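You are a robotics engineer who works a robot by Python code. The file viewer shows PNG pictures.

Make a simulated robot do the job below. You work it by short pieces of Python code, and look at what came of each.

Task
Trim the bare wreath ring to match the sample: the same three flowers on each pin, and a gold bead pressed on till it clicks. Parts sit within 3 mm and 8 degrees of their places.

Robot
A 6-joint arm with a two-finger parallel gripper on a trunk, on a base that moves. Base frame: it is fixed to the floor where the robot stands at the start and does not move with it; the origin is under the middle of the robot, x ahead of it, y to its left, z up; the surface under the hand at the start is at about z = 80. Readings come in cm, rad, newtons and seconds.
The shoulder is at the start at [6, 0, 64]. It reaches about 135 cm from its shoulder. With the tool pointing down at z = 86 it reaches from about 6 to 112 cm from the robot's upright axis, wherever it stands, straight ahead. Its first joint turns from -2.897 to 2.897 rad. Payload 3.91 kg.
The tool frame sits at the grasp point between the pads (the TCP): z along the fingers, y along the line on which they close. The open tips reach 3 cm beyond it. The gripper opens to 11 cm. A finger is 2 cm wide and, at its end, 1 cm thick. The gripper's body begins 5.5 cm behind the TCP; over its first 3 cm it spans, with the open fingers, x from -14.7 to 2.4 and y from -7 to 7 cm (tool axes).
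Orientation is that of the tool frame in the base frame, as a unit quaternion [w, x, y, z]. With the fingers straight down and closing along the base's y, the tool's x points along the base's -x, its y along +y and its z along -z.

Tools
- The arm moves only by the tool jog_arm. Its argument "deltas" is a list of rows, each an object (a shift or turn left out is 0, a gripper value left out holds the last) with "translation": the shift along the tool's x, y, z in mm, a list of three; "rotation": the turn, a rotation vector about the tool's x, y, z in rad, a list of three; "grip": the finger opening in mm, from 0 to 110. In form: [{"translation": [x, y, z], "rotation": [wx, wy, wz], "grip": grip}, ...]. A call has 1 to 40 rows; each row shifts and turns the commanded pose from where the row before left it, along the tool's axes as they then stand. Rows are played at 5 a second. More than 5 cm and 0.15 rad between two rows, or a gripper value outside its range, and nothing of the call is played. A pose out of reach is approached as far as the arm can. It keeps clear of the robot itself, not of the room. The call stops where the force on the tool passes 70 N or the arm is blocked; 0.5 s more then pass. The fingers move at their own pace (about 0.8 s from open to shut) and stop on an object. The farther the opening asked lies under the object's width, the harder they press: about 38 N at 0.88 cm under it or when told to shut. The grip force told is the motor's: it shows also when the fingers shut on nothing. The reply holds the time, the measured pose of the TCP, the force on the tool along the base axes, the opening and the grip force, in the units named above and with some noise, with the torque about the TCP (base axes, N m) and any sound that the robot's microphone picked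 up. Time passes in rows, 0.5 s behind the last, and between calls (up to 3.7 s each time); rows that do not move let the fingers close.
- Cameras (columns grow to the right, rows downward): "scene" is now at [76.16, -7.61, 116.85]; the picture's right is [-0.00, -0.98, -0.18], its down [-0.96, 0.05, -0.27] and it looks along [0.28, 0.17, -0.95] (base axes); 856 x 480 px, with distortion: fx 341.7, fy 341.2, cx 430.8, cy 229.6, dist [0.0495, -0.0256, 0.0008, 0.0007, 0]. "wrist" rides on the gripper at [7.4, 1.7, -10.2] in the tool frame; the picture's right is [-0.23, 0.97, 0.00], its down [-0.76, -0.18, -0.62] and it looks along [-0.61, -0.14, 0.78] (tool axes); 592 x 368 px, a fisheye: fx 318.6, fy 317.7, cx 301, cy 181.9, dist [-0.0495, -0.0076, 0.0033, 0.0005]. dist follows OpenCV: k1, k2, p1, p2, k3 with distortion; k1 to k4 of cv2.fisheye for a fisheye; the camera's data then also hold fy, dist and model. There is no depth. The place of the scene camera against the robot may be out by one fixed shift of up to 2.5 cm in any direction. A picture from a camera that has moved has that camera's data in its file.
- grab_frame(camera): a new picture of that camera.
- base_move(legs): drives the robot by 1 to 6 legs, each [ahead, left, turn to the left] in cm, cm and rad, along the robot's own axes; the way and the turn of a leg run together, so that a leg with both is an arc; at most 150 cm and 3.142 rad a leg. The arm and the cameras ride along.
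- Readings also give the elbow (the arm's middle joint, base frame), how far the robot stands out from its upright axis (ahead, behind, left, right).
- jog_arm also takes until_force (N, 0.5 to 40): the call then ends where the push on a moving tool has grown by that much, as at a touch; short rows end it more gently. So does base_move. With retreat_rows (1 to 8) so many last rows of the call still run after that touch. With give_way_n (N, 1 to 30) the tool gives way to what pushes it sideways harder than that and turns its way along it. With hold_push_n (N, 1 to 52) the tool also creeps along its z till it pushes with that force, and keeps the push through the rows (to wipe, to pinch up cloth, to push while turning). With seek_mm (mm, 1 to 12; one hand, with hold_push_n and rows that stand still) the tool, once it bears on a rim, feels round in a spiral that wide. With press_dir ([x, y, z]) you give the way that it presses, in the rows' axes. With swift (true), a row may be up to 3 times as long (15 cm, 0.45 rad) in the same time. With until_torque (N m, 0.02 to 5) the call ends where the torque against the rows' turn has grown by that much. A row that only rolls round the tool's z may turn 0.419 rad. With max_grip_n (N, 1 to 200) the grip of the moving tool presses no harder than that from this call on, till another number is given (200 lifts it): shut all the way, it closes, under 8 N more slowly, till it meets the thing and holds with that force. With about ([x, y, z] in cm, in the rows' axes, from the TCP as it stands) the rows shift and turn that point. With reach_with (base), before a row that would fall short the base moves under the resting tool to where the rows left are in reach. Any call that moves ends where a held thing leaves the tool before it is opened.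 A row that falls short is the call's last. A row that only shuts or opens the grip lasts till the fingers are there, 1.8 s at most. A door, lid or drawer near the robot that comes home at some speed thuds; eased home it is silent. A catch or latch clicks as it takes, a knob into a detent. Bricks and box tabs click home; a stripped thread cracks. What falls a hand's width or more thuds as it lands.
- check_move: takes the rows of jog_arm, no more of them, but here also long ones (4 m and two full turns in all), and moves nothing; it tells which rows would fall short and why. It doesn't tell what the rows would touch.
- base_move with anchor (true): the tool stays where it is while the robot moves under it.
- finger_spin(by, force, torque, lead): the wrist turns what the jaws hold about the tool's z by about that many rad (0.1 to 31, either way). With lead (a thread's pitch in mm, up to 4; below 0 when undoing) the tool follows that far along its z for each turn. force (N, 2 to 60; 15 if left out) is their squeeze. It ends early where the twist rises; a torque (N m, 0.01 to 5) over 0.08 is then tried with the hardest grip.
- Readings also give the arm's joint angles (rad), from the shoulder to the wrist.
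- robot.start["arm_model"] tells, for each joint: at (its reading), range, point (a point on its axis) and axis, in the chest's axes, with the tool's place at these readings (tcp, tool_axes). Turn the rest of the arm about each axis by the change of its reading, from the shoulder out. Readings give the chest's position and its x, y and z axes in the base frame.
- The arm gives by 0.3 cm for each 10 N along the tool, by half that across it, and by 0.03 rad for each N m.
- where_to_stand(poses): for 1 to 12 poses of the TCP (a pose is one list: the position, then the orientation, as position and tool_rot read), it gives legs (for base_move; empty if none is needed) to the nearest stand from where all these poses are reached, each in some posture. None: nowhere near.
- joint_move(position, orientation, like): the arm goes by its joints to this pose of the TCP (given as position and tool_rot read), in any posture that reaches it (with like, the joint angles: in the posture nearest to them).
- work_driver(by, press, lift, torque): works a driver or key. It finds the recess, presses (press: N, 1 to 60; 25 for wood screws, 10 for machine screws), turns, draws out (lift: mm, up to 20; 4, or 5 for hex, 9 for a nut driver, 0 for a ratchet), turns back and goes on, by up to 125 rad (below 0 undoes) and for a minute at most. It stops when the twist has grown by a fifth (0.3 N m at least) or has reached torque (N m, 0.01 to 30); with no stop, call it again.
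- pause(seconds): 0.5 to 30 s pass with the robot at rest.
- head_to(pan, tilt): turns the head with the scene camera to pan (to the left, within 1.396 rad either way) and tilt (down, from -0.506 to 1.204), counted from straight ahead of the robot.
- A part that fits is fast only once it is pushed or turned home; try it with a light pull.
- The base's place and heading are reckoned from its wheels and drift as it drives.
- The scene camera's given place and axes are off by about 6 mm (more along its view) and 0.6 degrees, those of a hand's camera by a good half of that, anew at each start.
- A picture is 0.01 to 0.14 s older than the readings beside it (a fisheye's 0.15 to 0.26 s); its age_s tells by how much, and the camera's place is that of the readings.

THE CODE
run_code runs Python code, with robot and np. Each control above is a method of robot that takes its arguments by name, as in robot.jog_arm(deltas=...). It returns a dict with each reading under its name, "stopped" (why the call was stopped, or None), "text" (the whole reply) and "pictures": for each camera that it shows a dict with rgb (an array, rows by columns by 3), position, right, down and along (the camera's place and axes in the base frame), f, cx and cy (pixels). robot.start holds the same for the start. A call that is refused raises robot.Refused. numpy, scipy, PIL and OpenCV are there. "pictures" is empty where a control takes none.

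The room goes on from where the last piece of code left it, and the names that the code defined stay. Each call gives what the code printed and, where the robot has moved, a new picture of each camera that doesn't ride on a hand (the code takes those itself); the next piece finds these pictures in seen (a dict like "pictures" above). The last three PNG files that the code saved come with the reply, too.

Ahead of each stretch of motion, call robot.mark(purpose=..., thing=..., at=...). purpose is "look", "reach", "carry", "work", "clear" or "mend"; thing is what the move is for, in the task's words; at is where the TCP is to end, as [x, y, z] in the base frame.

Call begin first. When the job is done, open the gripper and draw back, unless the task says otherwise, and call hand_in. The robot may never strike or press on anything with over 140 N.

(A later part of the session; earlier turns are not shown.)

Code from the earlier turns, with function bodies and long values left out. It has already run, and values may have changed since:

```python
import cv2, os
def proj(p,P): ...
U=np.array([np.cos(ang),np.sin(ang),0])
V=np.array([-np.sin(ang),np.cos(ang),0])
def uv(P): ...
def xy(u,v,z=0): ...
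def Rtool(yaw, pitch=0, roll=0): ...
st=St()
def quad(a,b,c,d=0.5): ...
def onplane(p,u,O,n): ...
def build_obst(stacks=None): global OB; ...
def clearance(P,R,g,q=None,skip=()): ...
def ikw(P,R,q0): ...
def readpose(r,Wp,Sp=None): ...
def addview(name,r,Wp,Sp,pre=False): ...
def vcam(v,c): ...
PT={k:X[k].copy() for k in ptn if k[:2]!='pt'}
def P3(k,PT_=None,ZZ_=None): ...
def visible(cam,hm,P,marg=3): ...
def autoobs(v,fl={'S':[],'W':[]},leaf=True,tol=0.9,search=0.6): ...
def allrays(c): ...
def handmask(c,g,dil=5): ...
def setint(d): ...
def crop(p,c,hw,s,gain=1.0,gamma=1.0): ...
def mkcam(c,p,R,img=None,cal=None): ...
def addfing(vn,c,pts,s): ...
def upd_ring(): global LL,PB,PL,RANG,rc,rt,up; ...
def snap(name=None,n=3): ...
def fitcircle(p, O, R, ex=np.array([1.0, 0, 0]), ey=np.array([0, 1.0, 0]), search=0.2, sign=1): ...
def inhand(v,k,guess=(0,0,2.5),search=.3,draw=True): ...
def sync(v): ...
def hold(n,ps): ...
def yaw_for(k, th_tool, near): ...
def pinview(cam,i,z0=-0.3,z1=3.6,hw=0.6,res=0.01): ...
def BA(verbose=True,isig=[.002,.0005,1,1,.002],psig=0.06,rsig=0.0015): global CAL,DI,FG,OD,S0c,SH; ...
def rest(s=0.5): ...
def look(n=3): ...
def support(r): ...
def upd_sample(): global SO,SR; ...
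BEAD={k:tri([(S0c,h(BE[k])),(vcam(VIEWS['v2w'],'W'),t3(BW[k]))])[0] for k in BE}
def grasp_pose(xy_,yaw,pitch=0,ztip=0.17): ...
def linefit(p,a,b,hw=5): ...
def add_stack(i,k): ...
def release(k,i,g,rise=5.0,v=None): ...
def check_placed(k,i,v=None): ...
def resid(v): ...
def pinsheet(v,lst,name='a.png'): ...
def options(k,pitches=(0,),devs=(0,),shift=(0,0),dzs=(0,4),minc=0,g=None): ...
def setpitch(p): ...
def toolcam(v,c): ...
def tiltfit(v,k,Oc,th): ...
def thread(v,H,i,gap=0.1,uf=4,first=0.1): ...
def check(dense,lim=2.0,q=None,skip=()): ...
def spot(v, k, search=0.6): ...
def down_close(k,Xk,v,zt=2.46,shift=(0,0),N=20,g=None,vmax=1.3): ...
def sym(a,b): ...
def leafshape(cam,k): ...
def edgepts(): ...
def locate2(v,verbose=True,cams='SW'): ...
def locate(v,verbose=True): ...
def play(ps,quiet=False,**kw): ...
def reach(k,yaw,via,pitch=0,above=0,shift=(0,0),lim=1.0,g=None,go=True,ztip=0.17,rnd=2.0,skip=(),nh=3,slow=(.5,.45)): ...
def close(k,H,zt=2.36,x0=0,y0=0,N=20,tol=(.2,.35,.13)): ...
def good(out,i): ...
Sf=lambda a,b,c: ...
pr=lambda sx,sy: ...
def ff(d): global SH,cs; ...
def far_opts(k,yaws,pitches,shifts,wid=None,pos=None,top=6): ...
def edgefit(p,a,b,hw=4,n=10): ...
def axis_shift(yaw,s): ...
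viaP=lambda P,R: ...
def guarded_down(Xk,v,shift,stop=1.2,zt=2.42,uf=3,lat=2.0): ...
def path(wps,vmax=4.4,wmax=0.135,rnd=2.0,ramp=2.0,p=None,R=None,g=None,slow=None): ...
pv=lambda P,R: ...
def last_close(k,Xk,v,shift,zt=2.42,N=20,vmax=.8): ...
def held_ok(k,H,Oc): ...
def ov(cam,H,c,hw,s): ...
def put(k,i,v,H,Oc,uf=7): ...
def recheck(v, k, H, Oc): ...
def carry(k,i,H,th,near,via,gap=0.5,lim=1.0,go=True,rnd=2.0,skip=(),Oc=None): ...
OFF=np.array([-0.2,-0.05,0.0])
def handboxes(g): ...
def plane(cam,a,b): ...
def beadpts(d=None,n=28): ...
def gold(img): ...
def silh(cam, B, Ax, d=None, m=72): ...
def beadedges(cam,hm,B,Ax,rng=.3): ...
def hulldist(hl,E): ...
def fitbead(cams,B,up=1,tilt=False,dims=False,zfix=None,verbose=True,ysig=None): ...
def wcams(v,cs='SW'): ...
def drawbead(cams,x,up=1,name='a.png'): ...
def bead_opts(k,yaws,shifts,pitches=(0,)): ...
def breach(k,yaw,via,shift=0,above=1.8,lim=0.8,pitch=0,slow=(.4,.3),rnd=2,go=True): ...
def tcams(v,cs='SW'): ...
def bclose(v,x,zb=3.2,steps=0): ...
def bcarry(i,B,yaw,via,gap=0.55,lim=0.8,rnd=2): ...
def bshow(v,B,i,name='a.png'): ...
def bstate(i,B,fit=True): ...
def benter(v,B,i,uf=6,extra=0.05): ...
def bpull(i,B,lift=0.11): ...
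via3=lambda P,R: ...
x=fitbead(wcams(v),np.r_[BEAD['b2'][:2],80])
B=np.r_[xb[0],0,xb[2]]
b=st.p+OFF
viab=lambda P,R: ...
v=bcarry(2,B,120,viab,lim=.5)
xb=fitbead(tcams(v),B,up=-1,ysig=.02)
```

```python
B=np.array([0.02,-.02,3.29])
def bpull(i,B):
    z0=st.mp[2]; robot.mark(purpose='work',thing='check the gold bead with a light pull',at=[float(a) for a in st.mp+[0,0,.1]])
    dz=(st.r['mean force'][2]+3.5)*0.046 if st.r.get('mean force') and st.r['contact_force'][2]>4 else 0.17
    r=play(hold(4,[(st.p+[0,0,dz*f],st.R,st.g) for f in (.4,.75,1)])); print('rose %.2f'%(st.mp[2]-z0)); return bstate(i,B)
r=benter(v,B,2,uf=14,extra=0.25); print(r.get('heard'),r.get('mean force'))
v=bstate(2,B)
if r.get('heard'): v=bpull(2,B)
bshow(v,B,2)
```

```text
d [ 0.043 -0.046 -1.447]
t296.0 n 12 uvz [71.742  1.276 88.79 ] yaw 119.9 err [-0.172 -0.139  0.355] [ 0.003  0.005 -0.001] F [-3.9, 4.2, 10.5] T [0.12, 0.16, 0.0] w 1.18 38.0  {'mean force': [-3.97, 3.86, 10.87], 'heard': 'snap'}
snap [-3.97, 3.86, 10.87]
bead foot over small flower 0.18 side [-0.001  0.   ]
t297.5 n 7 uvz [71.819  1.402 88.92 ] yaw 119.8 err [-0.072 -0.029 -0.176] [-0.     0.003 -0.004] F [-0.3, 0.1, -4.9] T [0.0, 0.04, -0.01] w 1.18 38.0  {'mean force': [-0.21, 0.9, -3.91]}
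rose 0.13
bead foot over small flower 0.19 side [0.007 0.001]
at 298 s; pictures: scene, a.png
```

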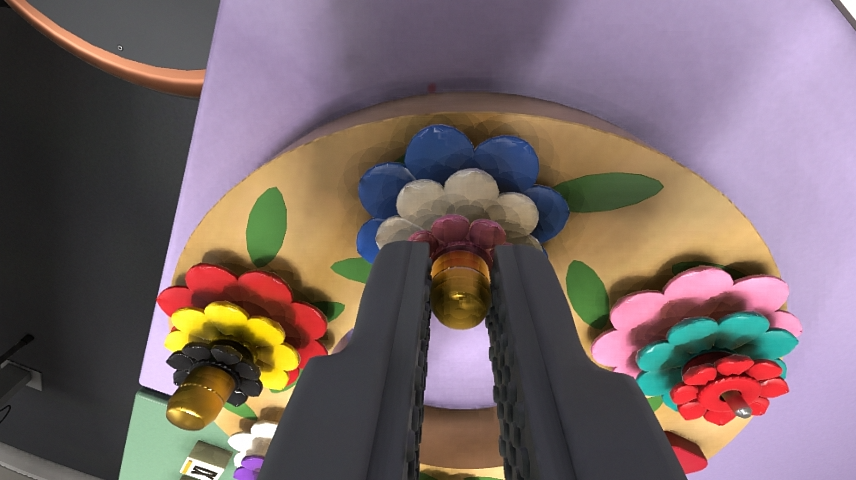

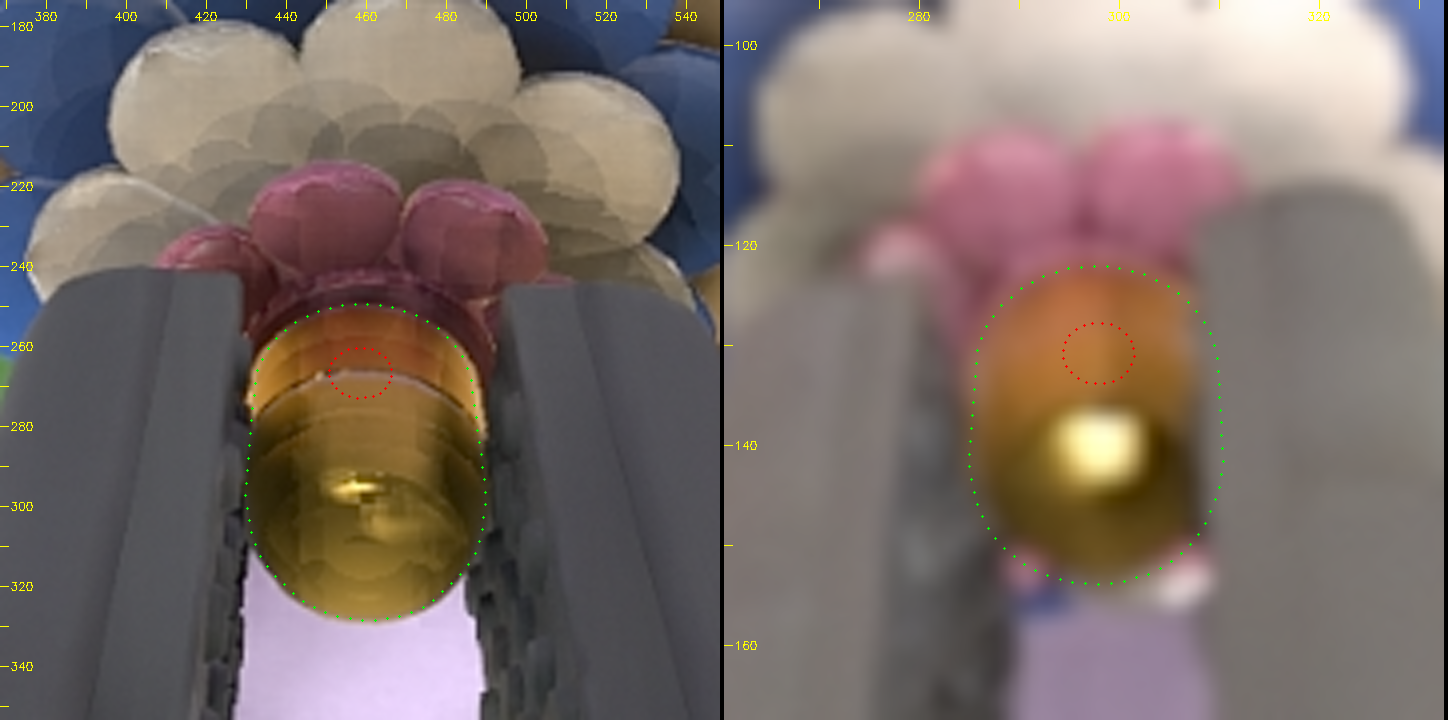

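```python
for pit in (0,8,12,16,20):
    far_opts('b1',[80,85,90,95,100],[pit],[1.7,2.0,2.3,2.6,3.0],wid=1.25,pos=BEAD['b1'][:2],top=2)
far_opts('b1',[100,110,120,130,60,70],[10,15,20],[1.0,1.7,2.3],wid=1.25,pos=BEAD['b1'][:2],top=5)
pts=OB['sstack'][0]; q=np.array([uv(p) for p in pts]); m=q[:,0]>93.8; print(q[m].round(1)[::6])
for k in ('board','sring','support'):
    q=np.array([uv(p) for p in OB[k][0]]); print(k,q.min(0),q.max(0))
```

```text
b1
   90/0/s1.7: body/sstack 0.53 body/wall 0.56 rail/sstack 1.03
   95/0/s1.7: body/wall 0.40 body/sstack 0.42 headlow/sstack 0.80
b1
   90/8/s1.7: body/sstack 0.53 body/wall 0.56 rail/sstack 1.03
   95/8/s1.7: body/sstack 0.42 body/wall 0.52 rail/sstack 0.92
b1
   90/12/s1.7: body/sstack 0.53 body/wall 0.56 rail/sstack 1.03
   95/12/s1.7: body/sstack 0.42 body/wall 0.58 rail/sstack 0.92
b1
   90/16/s1.7: body/sstack 0.54 body/wall 0.56 rail/sstack 1.03
   95/16/s1.7: body/sstack 0.42 body/wall 0.64 rail/sstack 0.92
b1
   90/20/s1.7: body/wall 0.56 body/sstack 0.75 rail/sstack 1.06
   85/20/s2.3: body/wall 0.53 rail/sstack 0.69 headup/wall 0.89
b1
   110/20/s1.0: body/sstack 0.41 body/wall 0.67 headlow/sstack 0.73
   110/15/s1.0: body/wall 0.36 body/sstack 0.41 rail/wall 0.60
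   100/15/s1.7: body/sstack 0.25 body/wall 0.74 rail/sstack 0.75
   100/20/s1.7: body/sstack 0.25 rail/sstack 0.75 body/wall 0.88
   100/10/s1.7: body/sstack 0.25 body/wall 0.56 headlow/sstack 0.68
[[93.8 15.9 90.6]
 [93.9 16.9 91.1]
 [94.  16.8 90.9]
 [93.9 16.4 91.1]
 [94.  16.2 91.4]
 [94.1 16.3 91.3]
 [94.1 20.9 85.4]
 [94.8 21.7 84.3]
 [95.2 23.  83.8]
 [95.2 24.5 83.9]
 [94.8 25.7 84.6]
 [94.2 26.4 85.8]
 [94.2 21.2 85.3]
 [94.8 22.1 84.3]
 [95.1 23.6 84. ]
 [94.9 25.  84.4]
 [94.4 26.  85.4]
 [94.  21.3 85.7]
 [94.6 22.1 84.6]
 [95.  23.4 84.2]
 [94.8 24.9 84.5]
 [94.3 25.8 85.6]
 [94.1 21.6 85.5]
 [94.7 22.6 84.6]
 [94.8 24.1 84.5]
 [94.5 25.3 85.2]
 [93.8 21.7 86. ]
 [94.5 22.5 84.9]
 [94.7 23.9 84.6]
 [94.4 25.1 85.4]
 [94.  22.  85.8]
 [94.5 23.  84.9]
 [94.5 24.5 85.1]
 [93.9 24.9 86.2]
 [94.4 22.9 85.2]
 [94.4 24.4 85.3]
 [93.9 22.5 86. ]
 [94.3 23.5 85.3]
 [94.  24.7 86. ]
 [94.2 23.4 85.5]
 [93.8 24.2 86.2]
 [94.  24.  85.8]
 [93.9 23.9 86. ]
 [94.1 25.4 87.5]
 [94.2 21.5 86.9]
 [95.  21.8 85.6]
 [95.5 23.  84.9]
 [95.4 24.5 85. ]
 [94.9 25.5 86. ]
 [94.2 25.2 87.3]
 [94.1 21.8 87.2]
 [94.8 21.9 85.9]
 [95.3 23.1 85.1]
 [95.3 24.5 85.3]
 [94.7 25.3 86.4]
 [94.  24.7 87.6]
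 [94.2 22.  87. ]
 [94.9 22.3 85.7]
 [95.3 23.7 85.3]
 [94.9 24.9 86. ]
 [94.2 24.7 87.2]
 [93.8 23.4 87.8]
 [94.2 22.3 87. ]
 [94.9 22.6 85.8]
 [95.1 24.1 85.6]
 [94.5 24.6 86.6]
 [94.  23.8 87.5]
 [94.2 22.5 87. ]
 [94.9 23.  85.8]
 [94.9 24.4 86. ]
 [94.2 24.  87.2]
 [94.3 22.8 86.9]
 [94.9 23.5 85.9]
 [94.4 24.1 86.8]
 [94.4 23.  86.6]
 [94.6 24.1 86.4]
 [94.6 23.3 86.4]
 [94.5 23.5 86.6]
 [94.7 24.4 88. ]
 [94.5 23.  88.1]
 [95.  22.1 87.1]
 [95.7 22.7 86. ]
 [95.8 24.1 86. ]
 [95.2 24.7 87. ]
 [94.6 23.8 88. ]
 [94.9 22.5 87.5]
 [95.6 22.8 86.3]
 [95.7 24.2 86.2]
 [95.  24.3 87.4]
 [94.8 22.9 87.6]
 [95.5 22.9 86.4]
 [95.4 24.3 86.6]
 [94.8 23.5 87.6]
 [95.4 23.  86.6]
 [95.2 23.9 87. ]
 [95.3 23.2 86.8]
 [95.2 23.4 87. ]
 [95.2 23.5 87.8]
 [95.7 23.  86.8]
 [95.5 23.9 87.2]
 [95.6 23.3 86.9]
 [95.5 23.5 87.1]
 [95.4 23.3 87.9]
 [96.  23.2 86.8]
 [95.6 23.8 87.6]
 [95.9 23.5 87. ]
 [96.  24.1 87.5]
 [95.7 23.  87.9]
 [96.3 23.5 86.9]
 [95.8 23.5 87.8]
 [96.1 23.8 87.3]
 [96.1 23.9 87.9]
 [96.3 22.9 87.5]
 [96.3 23.8 87.7]
 [96.4 23.6 87.4]
 [96.4 23.6 88. ]
 [96.5 23.4 87.8]
 [93.9 31.  88.3]
 [94.1 30.  89.5]
 [94.2 31.4 89.4]
 [94.  30.1 89.7]
 [94.  31.5 89.7]
 [94.  30.9 89.7]
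 [93.9 31.  90. ]
 [94.2 30.8 90.1]
 [94.  30.6 90.4]
 [94.1 31.4 90.8]
 [94.1 30.1 90.8]
 [94.4 31.2 90.4]
 [94.  30.4 90.9]
 [94.  30.8 90.9]
 [94.1 31.  91.5]
 [94.5 30.2 90.7]
 [94.5 31.4 90.7]
 [94.4 30.4 90.8]
 [94.4 30.6 91. ]
 [94.4 30.6 91.6]
 [94.9 30.8 90.6]
 [94.5 30.5 91.2]
 [94.6 30.7 91.1]
 [94.9 30.6 91. ]]
board [77.321 10.163 79.93 ] [ 93.717  37.857 105.722]
sring [80.635 12.548 81.93 ] [ 94.561  35.257 103.006]
support [74.945 15.741 80.189] [ 92.757  32.32  101.016]
at 298 s; pictures: none, as the robot has not moved
```

```python
p_sv,g_sv=st.p.copy(),st.g
st.p=st.p+[0,0,2.8]; st.g=24
b=st.p+OFF
for zc,uc in ((93.5,100.0),(95,99.5)):
    via1=lambda P,R:[(b+[0,0,1.3]+3*U-4.5*V,None),(xy(89,-4,zc),R),(xy(uc,4,zc),R),(xy(uc+.3,24,zc),R),(P+[0,0,9]-.6*U-.3*V,R),(P+[0,0,6],R)]
    breach('b1',90,via1,shift=1.7,pitch=0,go=False)
    R=Rtool(90); P=np.r_[BEAD['b1'][:2],83.2]-1.7*U
    ps,dn=path([(a-OFF,c,57) for a,c in via1(P,R)]+[(P+[0,0,1.8]-OFF,R,57)],slow=(.4,.25))
    for a,c,g in dn[::4]:
        cl=clearance(a+OFF,c,g); k=sorted(cl,key=cl.get)[:2]; print(uv(a+OFF).round(1),[(kk,round(float(cl[kk]),1)) for kk in k])
st.p,st.g=p_sv,g_sv
```

```text
clear: body/sstack 0.5@70, body/wall 0.6@69, rail/sstack 1.0@68, rail/wall 1.1@69, headlow/sstack 1.2@65, headup/sstack 1.3@70, headup/wall 1.5@69, froot+/sstack 1.7@61, headlow/wall 1.9@69, finger+/sstack 1.9@47 | n 71 joint margin 0.39
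[71.7  1.4 91.9] [('finger+/pins', 3.0), ('finger-/pins', 3.0)]
[73.9 -1.7 92.8] [('finger+/stacks', 4.4), ('headup/board', 4.5)]
[76.9 -3.2 93.2] [('neck/board', 3.3), ('finger-/pins', 4.7)]
[80.4 -3.5 93.3] [('neck/board', 2.7), ('finger-/stacks', 6.0)]
[83.9 -3.7 93.4] [('neck/board', 3.9), ('finger+/stacks', 6.4)]
[87.4 -3.8 93.5] [('neck/board', 4.6), ('finger+/stacks', 6.9)]
[90.7 -2.6 93.5] [('neck/sstack', 6.5), ('headlow/board', 6.5)]
[94.  -0.4 93.5] [('neck/sstack', 5.8), ('headlow/board', 5.9)]
[97.2  2.  93.5] [('body/wall', 5.0), ('rail/wall', 5.5)]
[99.6  4.8 93.5] [('body/wall', 2.6), ('rail/wall', 3.1)]
[100.1   8.6  93.5] [('body/wall', 2.1), ('rail/wall', 2.6)]
[100.1  12.6  93.5] [('body/wall', 2.0), ('rail/wall', 2.5)]
[100.2  16.6  93.5] [('body/wall', 2.0), ('finger+/sstack', 2.0)]
[100.3  20.5  93.5] [('body/wall', 1.9), ('rail/wall', 2.4)]
[100.4  24.5  93.3] [('body/wall', 1.7), ('finger+/sstack', 2.2)]
[100.9  28.2  92.2] [('body/wall', 1.3), ('rail/wall', 1.8)]
[101.4  29.8  89.4] [('body/wall', 0.7), ('rail/wall', 1.2)]
[101.6  29.9  85.5] [('body/wall', 0.6), ('rail/sstack', 1.0)]
clear: body/sstack 0.5@70, body/wall 0.6@69, rail/sstack 1.0@69, rail/wall 1.1@69, headlow/sstack 1.2@66, headup/sstack 1.3@70, headup/wall 1.5@69, froot+/sstack 1.7@62, finger+/sstack 1.7@47, headlow/wall 1.9@69 | n 71 joint margin 0.39
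[71.7  1.4 91.9] [('finger+/pins', 3.0), ('finger-/pins', 3.0)]
[73.9 -1.7 92.8] [('finger+/stacks', 4.4), ('headup/board', 4.5)]
[76.9 -3.2 93.5] [('neck/board', 3.3), ('finger-/pins', 4.9)]
[80.3 -3.5 93.9] [('neck/board', 2.8), ('headlow/board', 6.0)]
[83.8 -3.7 94.3] [('neck/board', 4.1), ('finger+/stacks', 7.2)]
[87.3 -3.8 94.8] [('neck/board', 5.0), ('headup/board', 7.7)]
[90.6 -2.7 95. ] [('headlow/board', 6.7), ('neck/board', 7.1)]
[93.8 -0.3 95. ] [('headlow/board', 6.4), ('neck/sstack', 6.7)]
[97.   2.1 95. ] [('body/wall', 5.2), ('rail/wall', 5.7)]
[99.2  5.  95. ] [('body/wall', 3.0), ('rail/wall', 3.5)]
[99.6  8.9 95. ] [('body/wall', 2.6), ('rail/wall', 3.1)]
[99.6 12.8 95. ] [('body/wall', 2.5), ('finger+/sstack', 2.8)]
[99.7 16.8 95. ] [('finger+/sstack', 1.7), ('body/wall', 2.5)]
[99.8 20.8 95. ] [('body/wall', 2.4), ('rail/wall', 2.9)]
[100.   24.7  94.4] [('body/wall', 2.1), ('rail/wall', 2.6)]
[100.7  28.1  92.7] [('body/wall', 1.4), ('rail/wall', 1.9)]
[101.4  29.8  89.7] [('body/wall', 0.8), ('rail/wall', 1.3)]
[101.6  29.9  85.8] [('body/wall', 0.6), ('rail/wall', 1.1)]
at 298 s; pictures: none, as the robot has not moved
```

```python
def release2(k,i,g=24,rise=3.0,down=.25):
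    robot.mark(purpose='clear',thing='gold bead',at=[float(a) for a in st.p+[0,0,rise-down]])
    P=st.p-[0,0,down]; ps,dn=path([(P+[0,0,rise],None,None)],p=P,g=g,vmax=2.6)
    r=play([(P,st.R,st.g),(P,st.R,g)]+ps); add_stack(i,k); return r
r=release2('b2',2)
b=st.p+OFF; setpitch(0); R=Rtool(90); st.sh=axis_shift(90,1.72); P=np.r_[BEAD['b1'][:2],83.2]-1.72*U; g=57
wps=[(b+[0,0,1.3]+3*U-4.5*V,None,24),(xy(89,-4,93.5),R,24),(xy(100,4,93.5),R,24),(xy(100.2,24,93.5),R,30),(P+[0,0,9]-.7*U-.3*V,R,g),(P+[0,0,6],R,g),(P+[0,0,3.2],R,g)]
ps,dn=path([(a-OFF,c,d) for a,c,d in wps],slow=(.4,.25)); d,q=check([(a+OFF,c,e) for a,c,e in dn]); print(len(ps))
if d>.5 and len(ps)<=37:
    robot.mark(purpose='reach',thing='gold bead',at=[float(a) for a in P]); r=play(hold(3,ps)); v=look()
    x=fitbead(wcams(v),np.r_[BEAD['b1'][:2],80]); print(uv(x[:3])); drawbead(wcams(v),x,1)
    from PIL import Image
    Image.fromarray(np.clip(v['W']['rgb'],0,255).astype(np.uint8)).resize((1184,736),Image.LANCZOS).save('w.png')
```

```text
t299.3 n 5 uvz [71.778  1.354 91.75 ] yaw 119.8 err [-0.122 -0.069 -0.096] [ 0.001  0.002 -0.004] F [0.5, 0.1, -0.1] T [-0.02, -0.05, 0.01] w 2.39 0.1  
clear: body/wall 0.6@68, rail/wall 1.1@68, headlow/sstack 1.1@65, rail/sstack 1.3@68, headup/wall 1.5@68, froot+/sstack 1.8@62, finger+/stacks 1.9@0, headlow/wall 1.9@68, finger-/stacks 1.9@0 | n 69 joint margin 0.39
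22
t304.8 n 25 uvz [101.562  29.921  86.39 ] yaw 90.1 err [-0.209 -0.076 -0.01 ] [-0.003  0.003  0.002] F [0.6, -0.4, 0.3] T [0.02, -0.01, -0.02] w 5.71 0.0  {'mean force': [-0.06, -0.21, 0.17]}
bead [107.241  10.25   79.993] tilt [ 0. -0.] dims [0.606 1.42  0.55 ] n [72, 72] rms 0.51
[103.421  30.164  79.993]
at 305 s; pictures: scene, a.png, w.png
```

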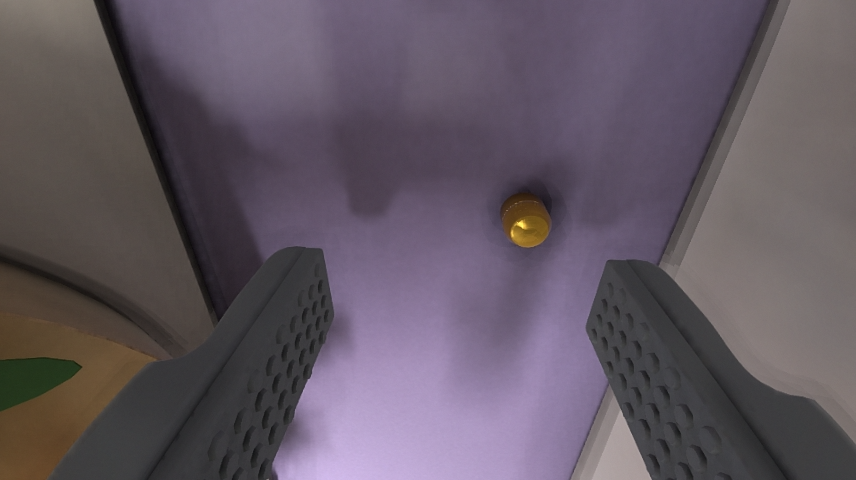

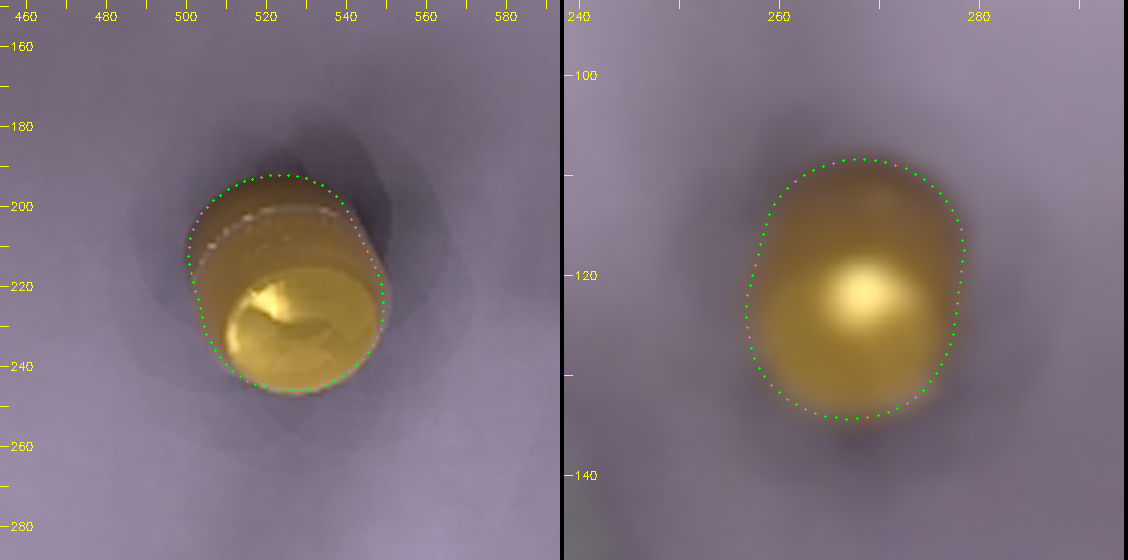

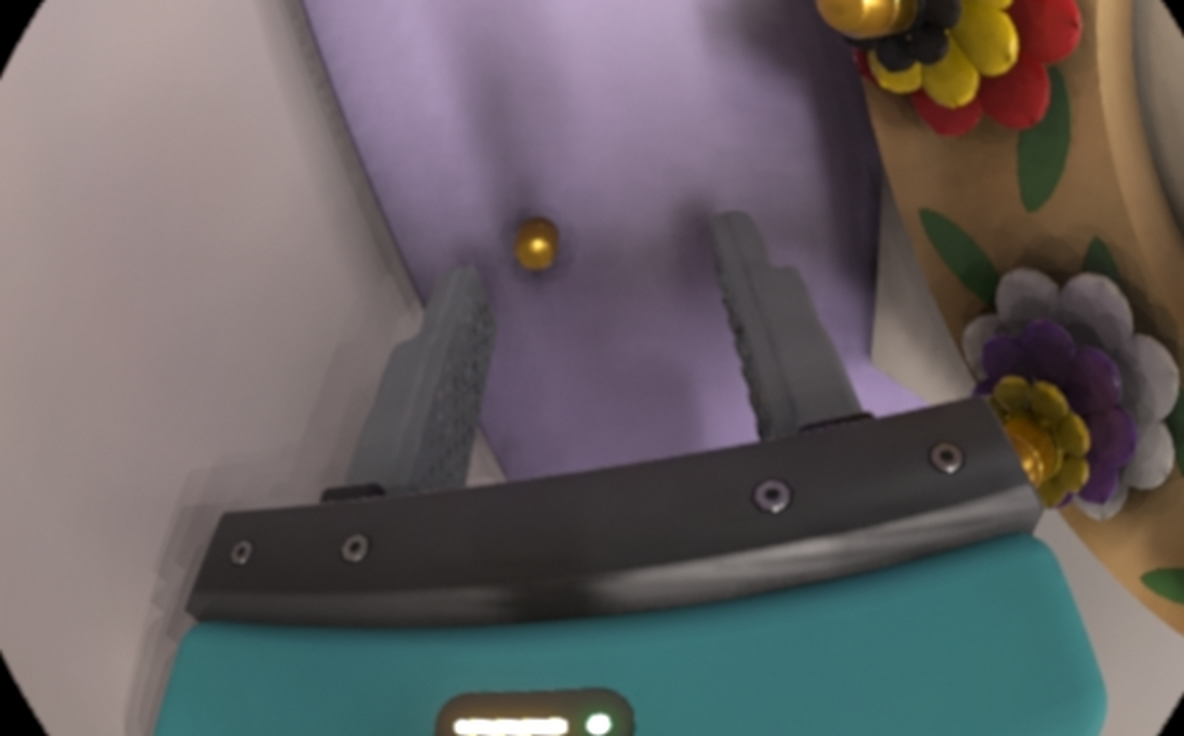

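```python
cam=vcam(v,'W'); im=np.array(Image.fromarray(np.clip(v['W']['rgb'],0,255).astype(np.uint8)).resize((1776,1104),Image.LANCZOS))
def dots(im,cam,P,col,s):
    for u in proj(cam,P):
        if np.all(np.isfinite(u)) and abs(u).max()<3000: cv2.circle(im,(int((u[0]+.5)*s),int((u[1]+.5)*s)),2,col,-1)
pts=OB['sstack'][0]; q=np.array([uv(p) for p in pts]); dots(im,cam,pts[(q[:,0]>91)&(q[:,1]>20)][::2],(0,255,0),3)
dots(im,cam,np.array([xy(108.25,vv,80) for vv in np.arange(20,45,1.)]),(255,0,0),3)
Image.fromarray(im[:, 400:]).save('w.png')
cs=vcam(v,'S'); im=np.clip(v['S']['rgb'],0,255).astype(np.uint8).copy(); dots(im,cs,np.array([xy(108.25,vv,80) for vv in np.arange(20,45,1.)]),(255,0,0),1); Image.fromarray(im).save('s.png')
print(uv(v['p']))
```

```text
[101.519  29.926  86.382]
at 305 s; pictures: w.png, s.png
```

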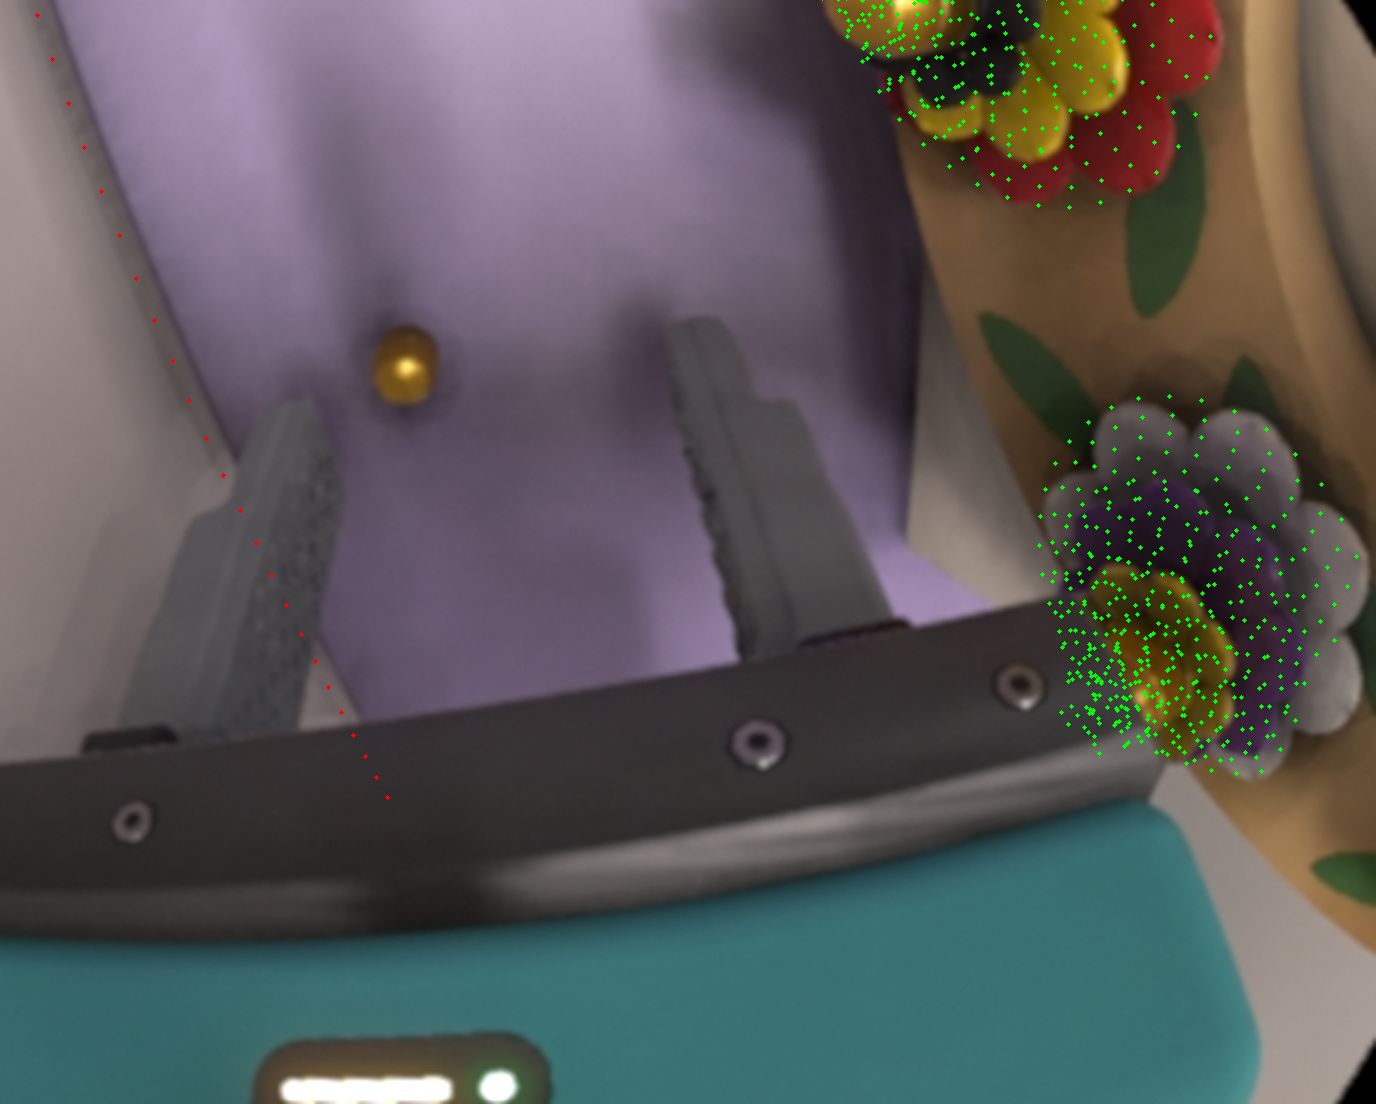

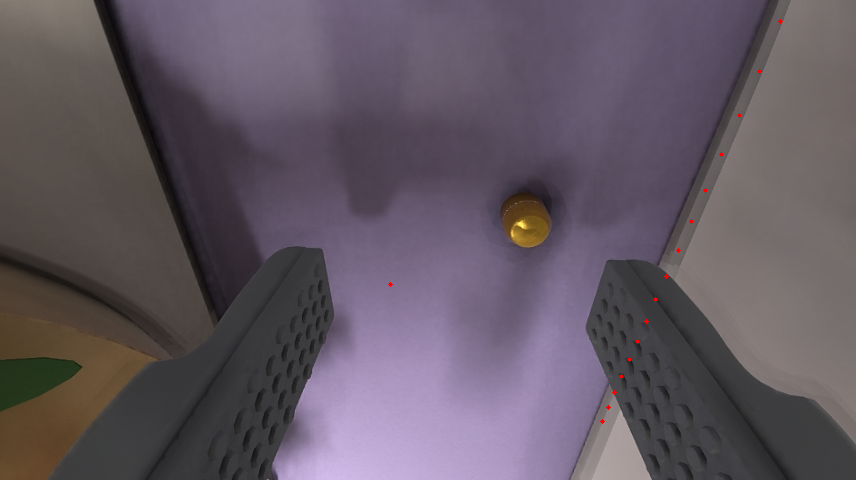

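```python
des=np.r_[x[:2],79.96+3.25]-1.87*U; d=des-v['p']; print(d,uv(des))
ps=[(st.p+np.r_[d[:2]*min(1,(j+1)/3),d[2]*(j+1)/7],st.R,61) for j in range(7)]; Pe=ps[-1][0]
ps=hold(1,ps)+[(Pe,st.R,g) for g in np.linspace(61,18,6)[1:]]+[(Pe,st.R,0)]
r=play(ps,until_force=6,max_grip_n=200); v=look()
if not r['stopped']:
    B0=np.array([0,0,3.22]); xb=fitbead(tcams(v),B0,up=-1,ysig=.02); xt=fitbead(tcams(v),xb[:3],up=-1,tilt=True,ysig=.02); drawbead(tcams(v),xb,-1)
Image.fromarray(np.clip(v['W']['rgb'],0,255).astype(np.uint8)).resize((1184,736),Image.LANCZOS).save('w.png')
```

```text
[ 0.075  0.228 -3.172] [101.551  30.164  83.21 ]
t309.3 n 14 uvz [101.511  30.084  83.2  ] yaw 89.9 err [-0.304 -0.134 -0.028] [-0.002 -0.001 -0.001] F [0.1, 0.6, 0.1] T [0.02, -0.03, 0.0] w 1.17 37.9  {'mean force': [-0.05, 0.07, 0.1]}
bead [-0.005 -0.014  3.235] tilt [0. 0.] dims [0.606 1.42  0.55 ] n [53, 20] rms 0.72
bead [ 0.005 -0.023  3.23 ] tilt [1.2 1.2] dims [0.609 1.42  0.55 ] n [53, 20] rms 0.66
at 309 s; pictures: scene, a.png, w.png
```

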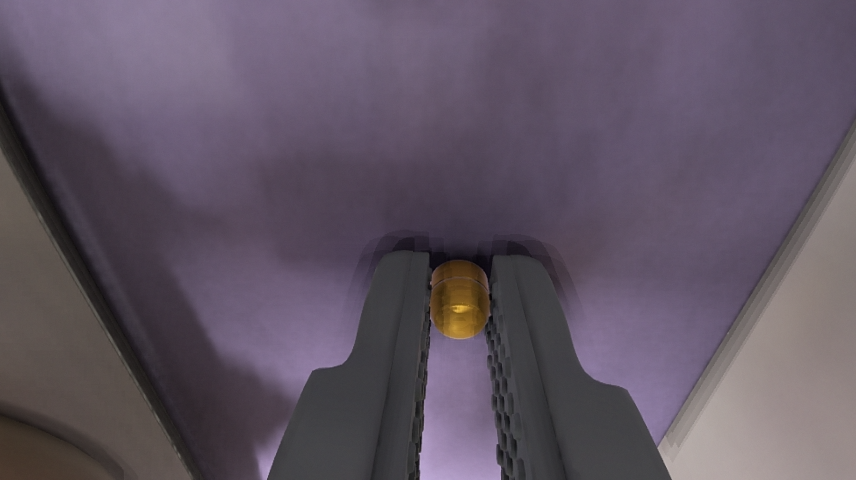

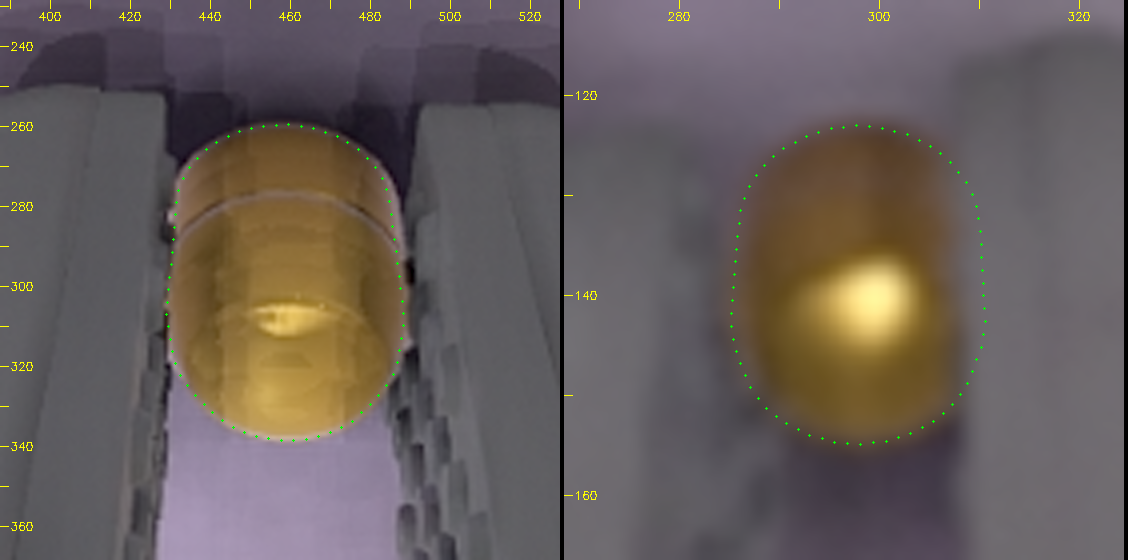

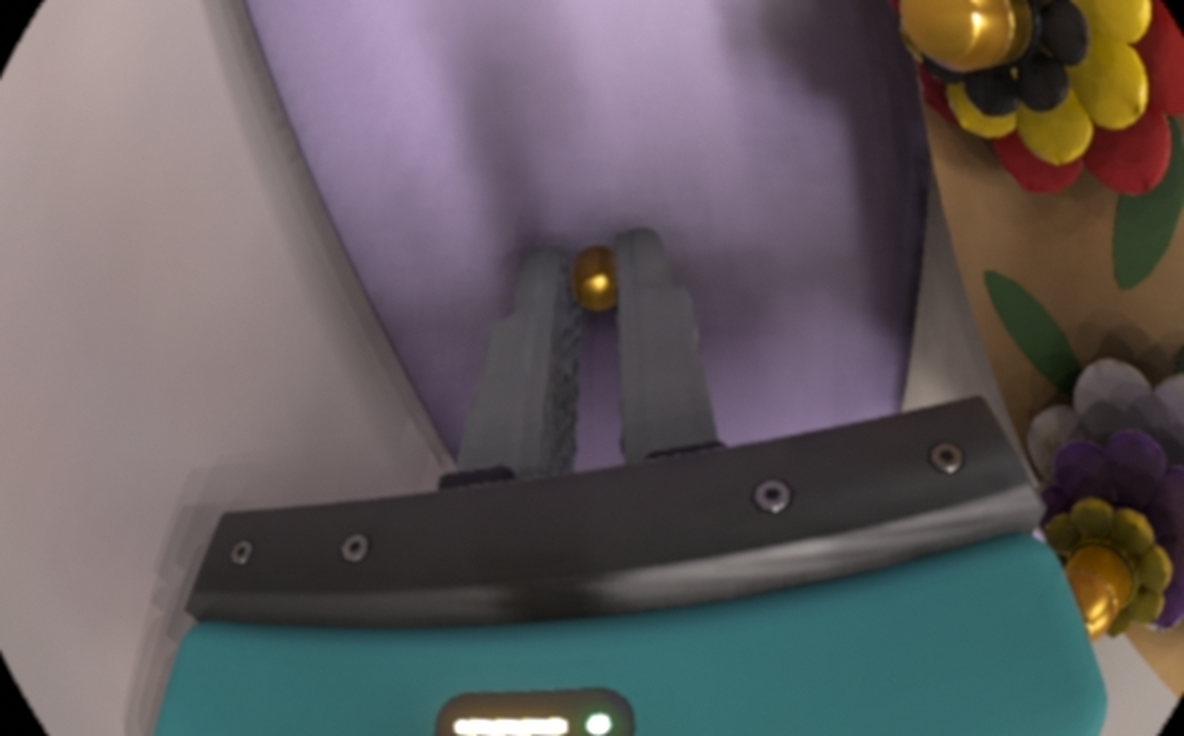

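```python
B=np.r_[xb[0],-.01,xb[2]]; b=st.p+OFF
out=[(b+[0,0,6]-.05*U,None),(b+[0,0,9]-.8*U-.3*V,None),(xy(100.2,24,93.5),None),(xy(99.8,3,93.5),None)]
for yaw in (10,20,30,40,145,156):
    R=Rtool(yaw); P=np.r_[PT['pb1'],88.7]; cl={}
    for dz in (0,1.2,3,5):
        for k,dd in clearance(P+[0,0,dz],R,24).items(): cl[k]=min(dd,cl.get(k,99))
    print(yaw,[(k,round(float(cl[k]),1)) for k in sorted(cl,key=cl.get) if not k.startswith('finger')][:3])
viaA=lambda P,R:out+[(xy(89,-2.5,93.5),Rtool(55)),(P+[0,0,3.2]+1.5*U-1.5*V,R),(P+[0,0,1.6],R)]
viaB=lambda P,R:out+[(xy(89,-4.5,93.5),Rtool(105)),(P+[0,0,3.3]+.5*U-4*V,R),(P+[0,0,1.8],R)]
bcarry(1,B,20,viaA,lim=99); bcarry(1,B,156,viaB,lim=99)
```

```text
10 [('headlow/board', 1.8), ('froot+/pins', 2.1), ('froot-/pins', 2.1)]
20 [('headlow/board', 0.9), ('headup/board', 1.5), ('froot+/pins', 2.1)]
30 [('headlow/board', 0.3), ('headup/board', 0.4), ('froot+/pins', 2.1)]
40 [('headup/board', -0.2), ('headlow/board', 0.0), ('neck/board', 1.1)]
145 [('headup/board', 0.8), ('froot+/pins', 2.1), ('froot-/pins', 2.1)]
156 [('headup/board', 2.1), ('froot+/pins', 2.1), ('froot-/pins', 2.1)]
clear: body/sstack 0.5@0, body/wall 0.6@0, rail/sstack 1.0@2, rail/wall 1.1@0, headlow/sstack 1.3@5, headup/sstack 1.4@0, headlow/board 1.4@66, headup/wall 1.5@0, headlow/wall 1.9@0 | n 67 joint margin 0.49
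end {'headlow/board': 0.9, 'headup/board': 1.7, 'finger+/pins': 0.9, 'finger-/pins': 0.9, 'finger+/stacks': 1.6, 'finger-/stacks': 1.6}
clear: body/sstack 0.5@0, body/wall 0.6@0, rail/sstack 1.0@2, rail/wall 1.1@0, headlow/sstack 1.3@5, headup/sstack 1.4@0, headup/wall 1.5@0, headlow/wall 1.9@0 | n 71 joint margin 0.09
end {'finger+/pins': 0.9, 'finger-/pins': 0.9, 'finger+/stacks': 1.6, 'finger-/stacks': 1.6}
at 309 s; pictures: none, as the robot has not moved
```

```python
SLOW0=(.7,.2)
v=bcarry(1,B,154,viaB,lim=.45); SLOW0=None
xb=fitbead(tcams(v),B,up=-1,ysig=.02); bshow(v,B,1)
```

```text
clear: body/sstack 0.5@0, body/wall 0.6@0, rail/sstack 1.0@2, rail/wall 1.1@0, headlow/sstack 1.3@5, headup/sstack 1.4@0, headup/wall 1.5@0, finger-/pins 1.8@70, headlow/wall 1.9@0 | n 71 joint margin 0.13
end {'headup/board': 1.9, 'finger+/pins': 0.9, 'finger-/pins': 0.9, 'finger+/stacks': 1.6, 'finger-/stacks': 1.6}
t315.6 n 31 uvz [80.    1.64 89.84] yaw 154.2 err [-0.126 -0.251  0.007] [0.001 0.002 0.003] F [-0.2, 0.2, 0.6] T [-0.03, -0.01, 0.01] w 1.17 38.1  {'mean force': [0.02, 0.29, -0.16]}
locate2 [('S', 87, 7), ('W', 148, 14)] d [-0.034  0.156 -0.042] [-0.143  0.165 -1.728] [ 0.017 -0.016] rms 0.48
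pin top in tool [-0.054 -0.056  3.679] bead [-0.005 -0.01   3.235]
bead [ 0.014 -0.024  3.316] tilt [ 0. -0.] dims [0.61 1.42 0.55] n [32, 0] rms 1.57
at 316 s; pictures: scene, a.png
```

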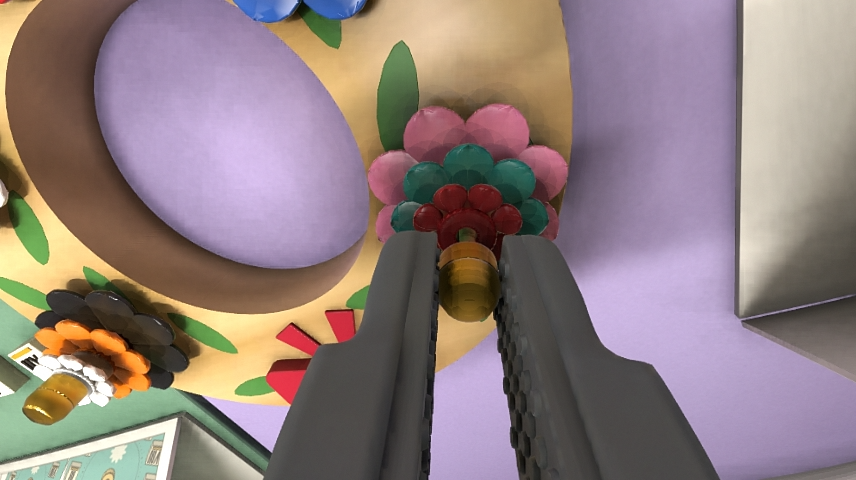

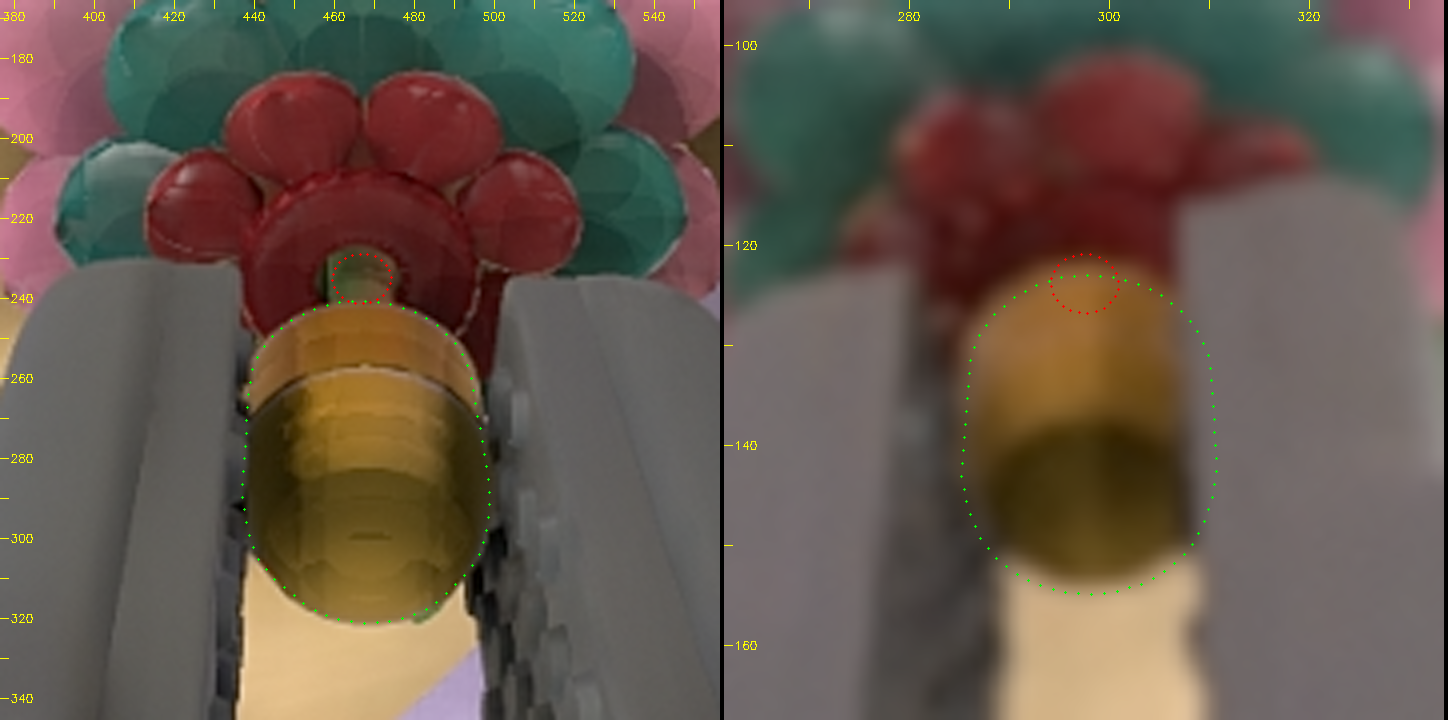

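```python
B=np.array([0.0,-.015,3.25])
r=benter(v,B,1,uf=14,extra=0.25); print(r.get('heard'),r.get('mean force'))
v=bstate(1,B)
if r.get('heard'): v=bpull(1,B)
bshow(v,B,1)
```

```text
d [-0.02   0.066 -1.379]
t318.0 n 11 uvz [79.912  1.725 88.82 ] yaw 154.2 err [-0.176 -0.217  0.365] [ 0.002 -0.001  0.003] F [2.0, 1.3, 8.7] T [0.01, -0.04, 0.0] w 1.17 38.1  {'mean force': [2.02, 0.75, 7.69], 'heard': 'snap'}
snap [2.02, 0.75, 7.69]
bead foot over small flower 0.16 side [-0.024  0.017]
t319.5 n 7 uvz [80.016  1.714 89.01 ] yaw 154.2 err [-0.076 -0.247  0.041] [-0.001  0.003  0.003] F [-1.2, -0.8, -5.0] T [-0.05, 0.03, -0.02] w 1.17 38.3  {'mean force': [0.12, 0.11, -4.13]}
rose 0.19
bead foot over small flower 0.17 side [-0.011  0.013]
at 320 s; pictures: scene, a.png
```

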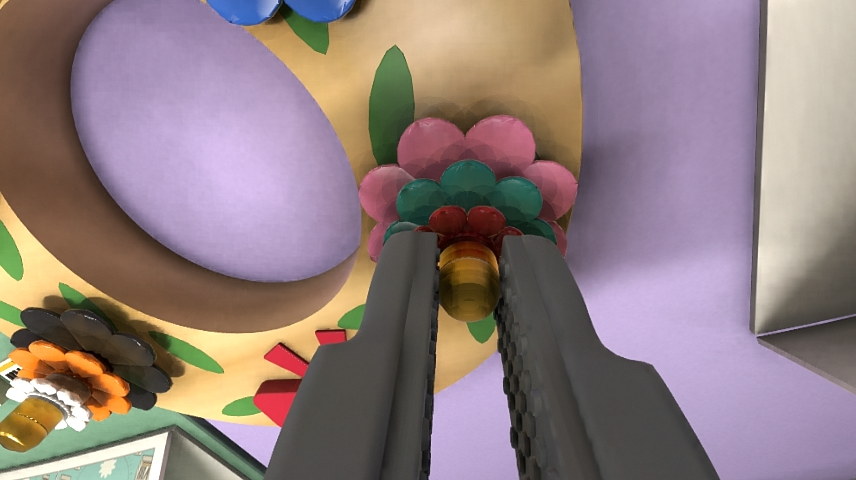

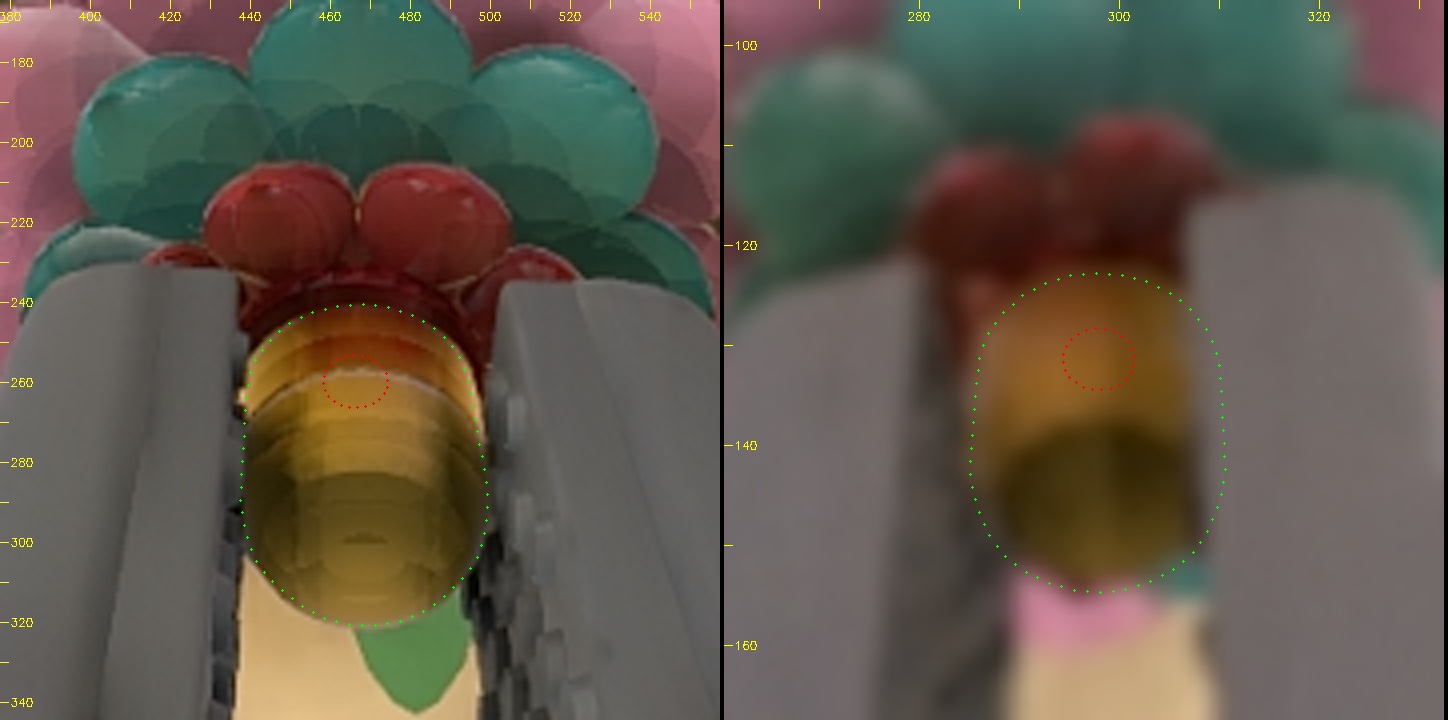

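```python
for uvz in [(76,-6,101),(72,-6,103),(70,-6,106),(74,-6,106),(66,-4,106),(78,-7,106)]:
    vv=dict(v); P=xy(*uvz); vv['p']=P; vv['R']=Rtool(154)
    out=[]
    for c in 'SW':
        cam=vcam(vv,c); Q=proj(cam,np.array([np.r_[PT['pb%d'%i],86.5] for i in range(1,6)])); out.append(Q.round().astype(int).tolist())
    print(uvz,out)
```

```text
(76, -6, 101) [[[641, 135], [594, -56], [379, -69], [295, 110], [372, 241]], [[201, 91], [267, 148], [355, 135], [398, 58], [343, -23]]]
(72, -6, 103) [[[636, 188], [597, 48], [427, 38], [349, 167], [406, 269]], [[178, 54], [241, 110], [328, 95], [366, 17], [309, -58]]]
(70, -6, 106) [[[621, 195], [586, 80], [445, 71], [376, 176], [422, 265]], [[175, 34], [233, 84], [313, 69], [347, -4], [294, -69]]]
(74, -6, 106) [[[609, 142], [569, 6], [415, -3], [345, 124], [399, 226]], [[201, 59], [259, 110], [337, 97], [372, 28], [322, -40]]]
(66, -4, 106) [[[603, 249], [569, 155], [443, 146], [379, 231], [422, 306]], [[162, -5], [220, 45], [303, 27], [338, -47], [283, -107]]]
(78, -7, 106) [[[613, 72], [569, -96], [396, -106], [321, 53], [385, 176]], [[222, 91], [277, 140], [351, 129], [386, 64], [341, -2]]]
at 320 s; pictures: none, as the robot has not moved
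```

```python
Pf=xy(68.5,-5,105)
robot.mark(purpose='clear',thing='finished wreath',at=[float(a) for a in Pf])
P=st.p-[0,0,.25]
ps,dn=path([(P+[0,0,3.5],None,26),(P+[0,0,7]-3*U-3*V,None,50),(Pf-OFF,None,100)],p=P,g=24,rnd=1.2)
d,q=check([(a+OFF,b_,c) for a,b_,c in dn[3:]])
if d>1:
    r=play(hold(3,[(P,st.R,st.g),(P,st.R,24)]+ps)); add_stack(1,'b1'); v=look(5)
    Image.fromarray(np.clip(v['S']['rgb'],0,255).astype(np.uint8)).resize((1712,960),Image.LANCZOS).save('s.png')
    Image.fromarray(np.clip(v['W']['rgb'],0,255).astype(np.uint8)).resize((1184,736),Image.LANCZOS).save('w.png')
```

```text
clear: joint6 -1.0@0 | n 21 joint margin -0.02
at 320 s; pictures: none, as the robot has not moved
```

```python
ps,dn=path([(P+[0,0,3.5],None,26),(P+[0,0,7]-3*U-3.5*V,Rtool(150),50),(Pf-OFF,Rtool(138),100)],p=P,g=24,rnd=1.2)
d,q=check([(a+OFF,b_,c) for a,b_,c in dn[3:]])
if d>1:
    r=play(hold(3,[(P,st.R,st.g),(P,st.R,24)]+ps)); add_stack(1,'b1'); v=look(5)
    Image.fromarray(np.clip(v['S']['rgb'],0,255).astype(np.uint8)).resize((1712,960),Image.LANCZOS).save('s.png')
    Image.fromarray(np.clip(v['W']['rgb'],0,255).astype(np.uint8)).resize((1184,736),Image.LANCZOS).save('w.png')
```

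```text
clear: all>2.0 | n 21 joint margin 0.19
t322.7 n 12 uvz [ 68.482  -5.169 105.08 ] yaw 138.3 err [-0.25  -0.213  0.08 ] [0.004 0.003 0.006] F [0.5, 0.4, -0.2] T [0.0, -0.03, -0.04] w 10.03 0.0  {'mean force': [-0.38, -0.04, 0.14]}
at 323 s; pictures: scene, s.png, w.png
```

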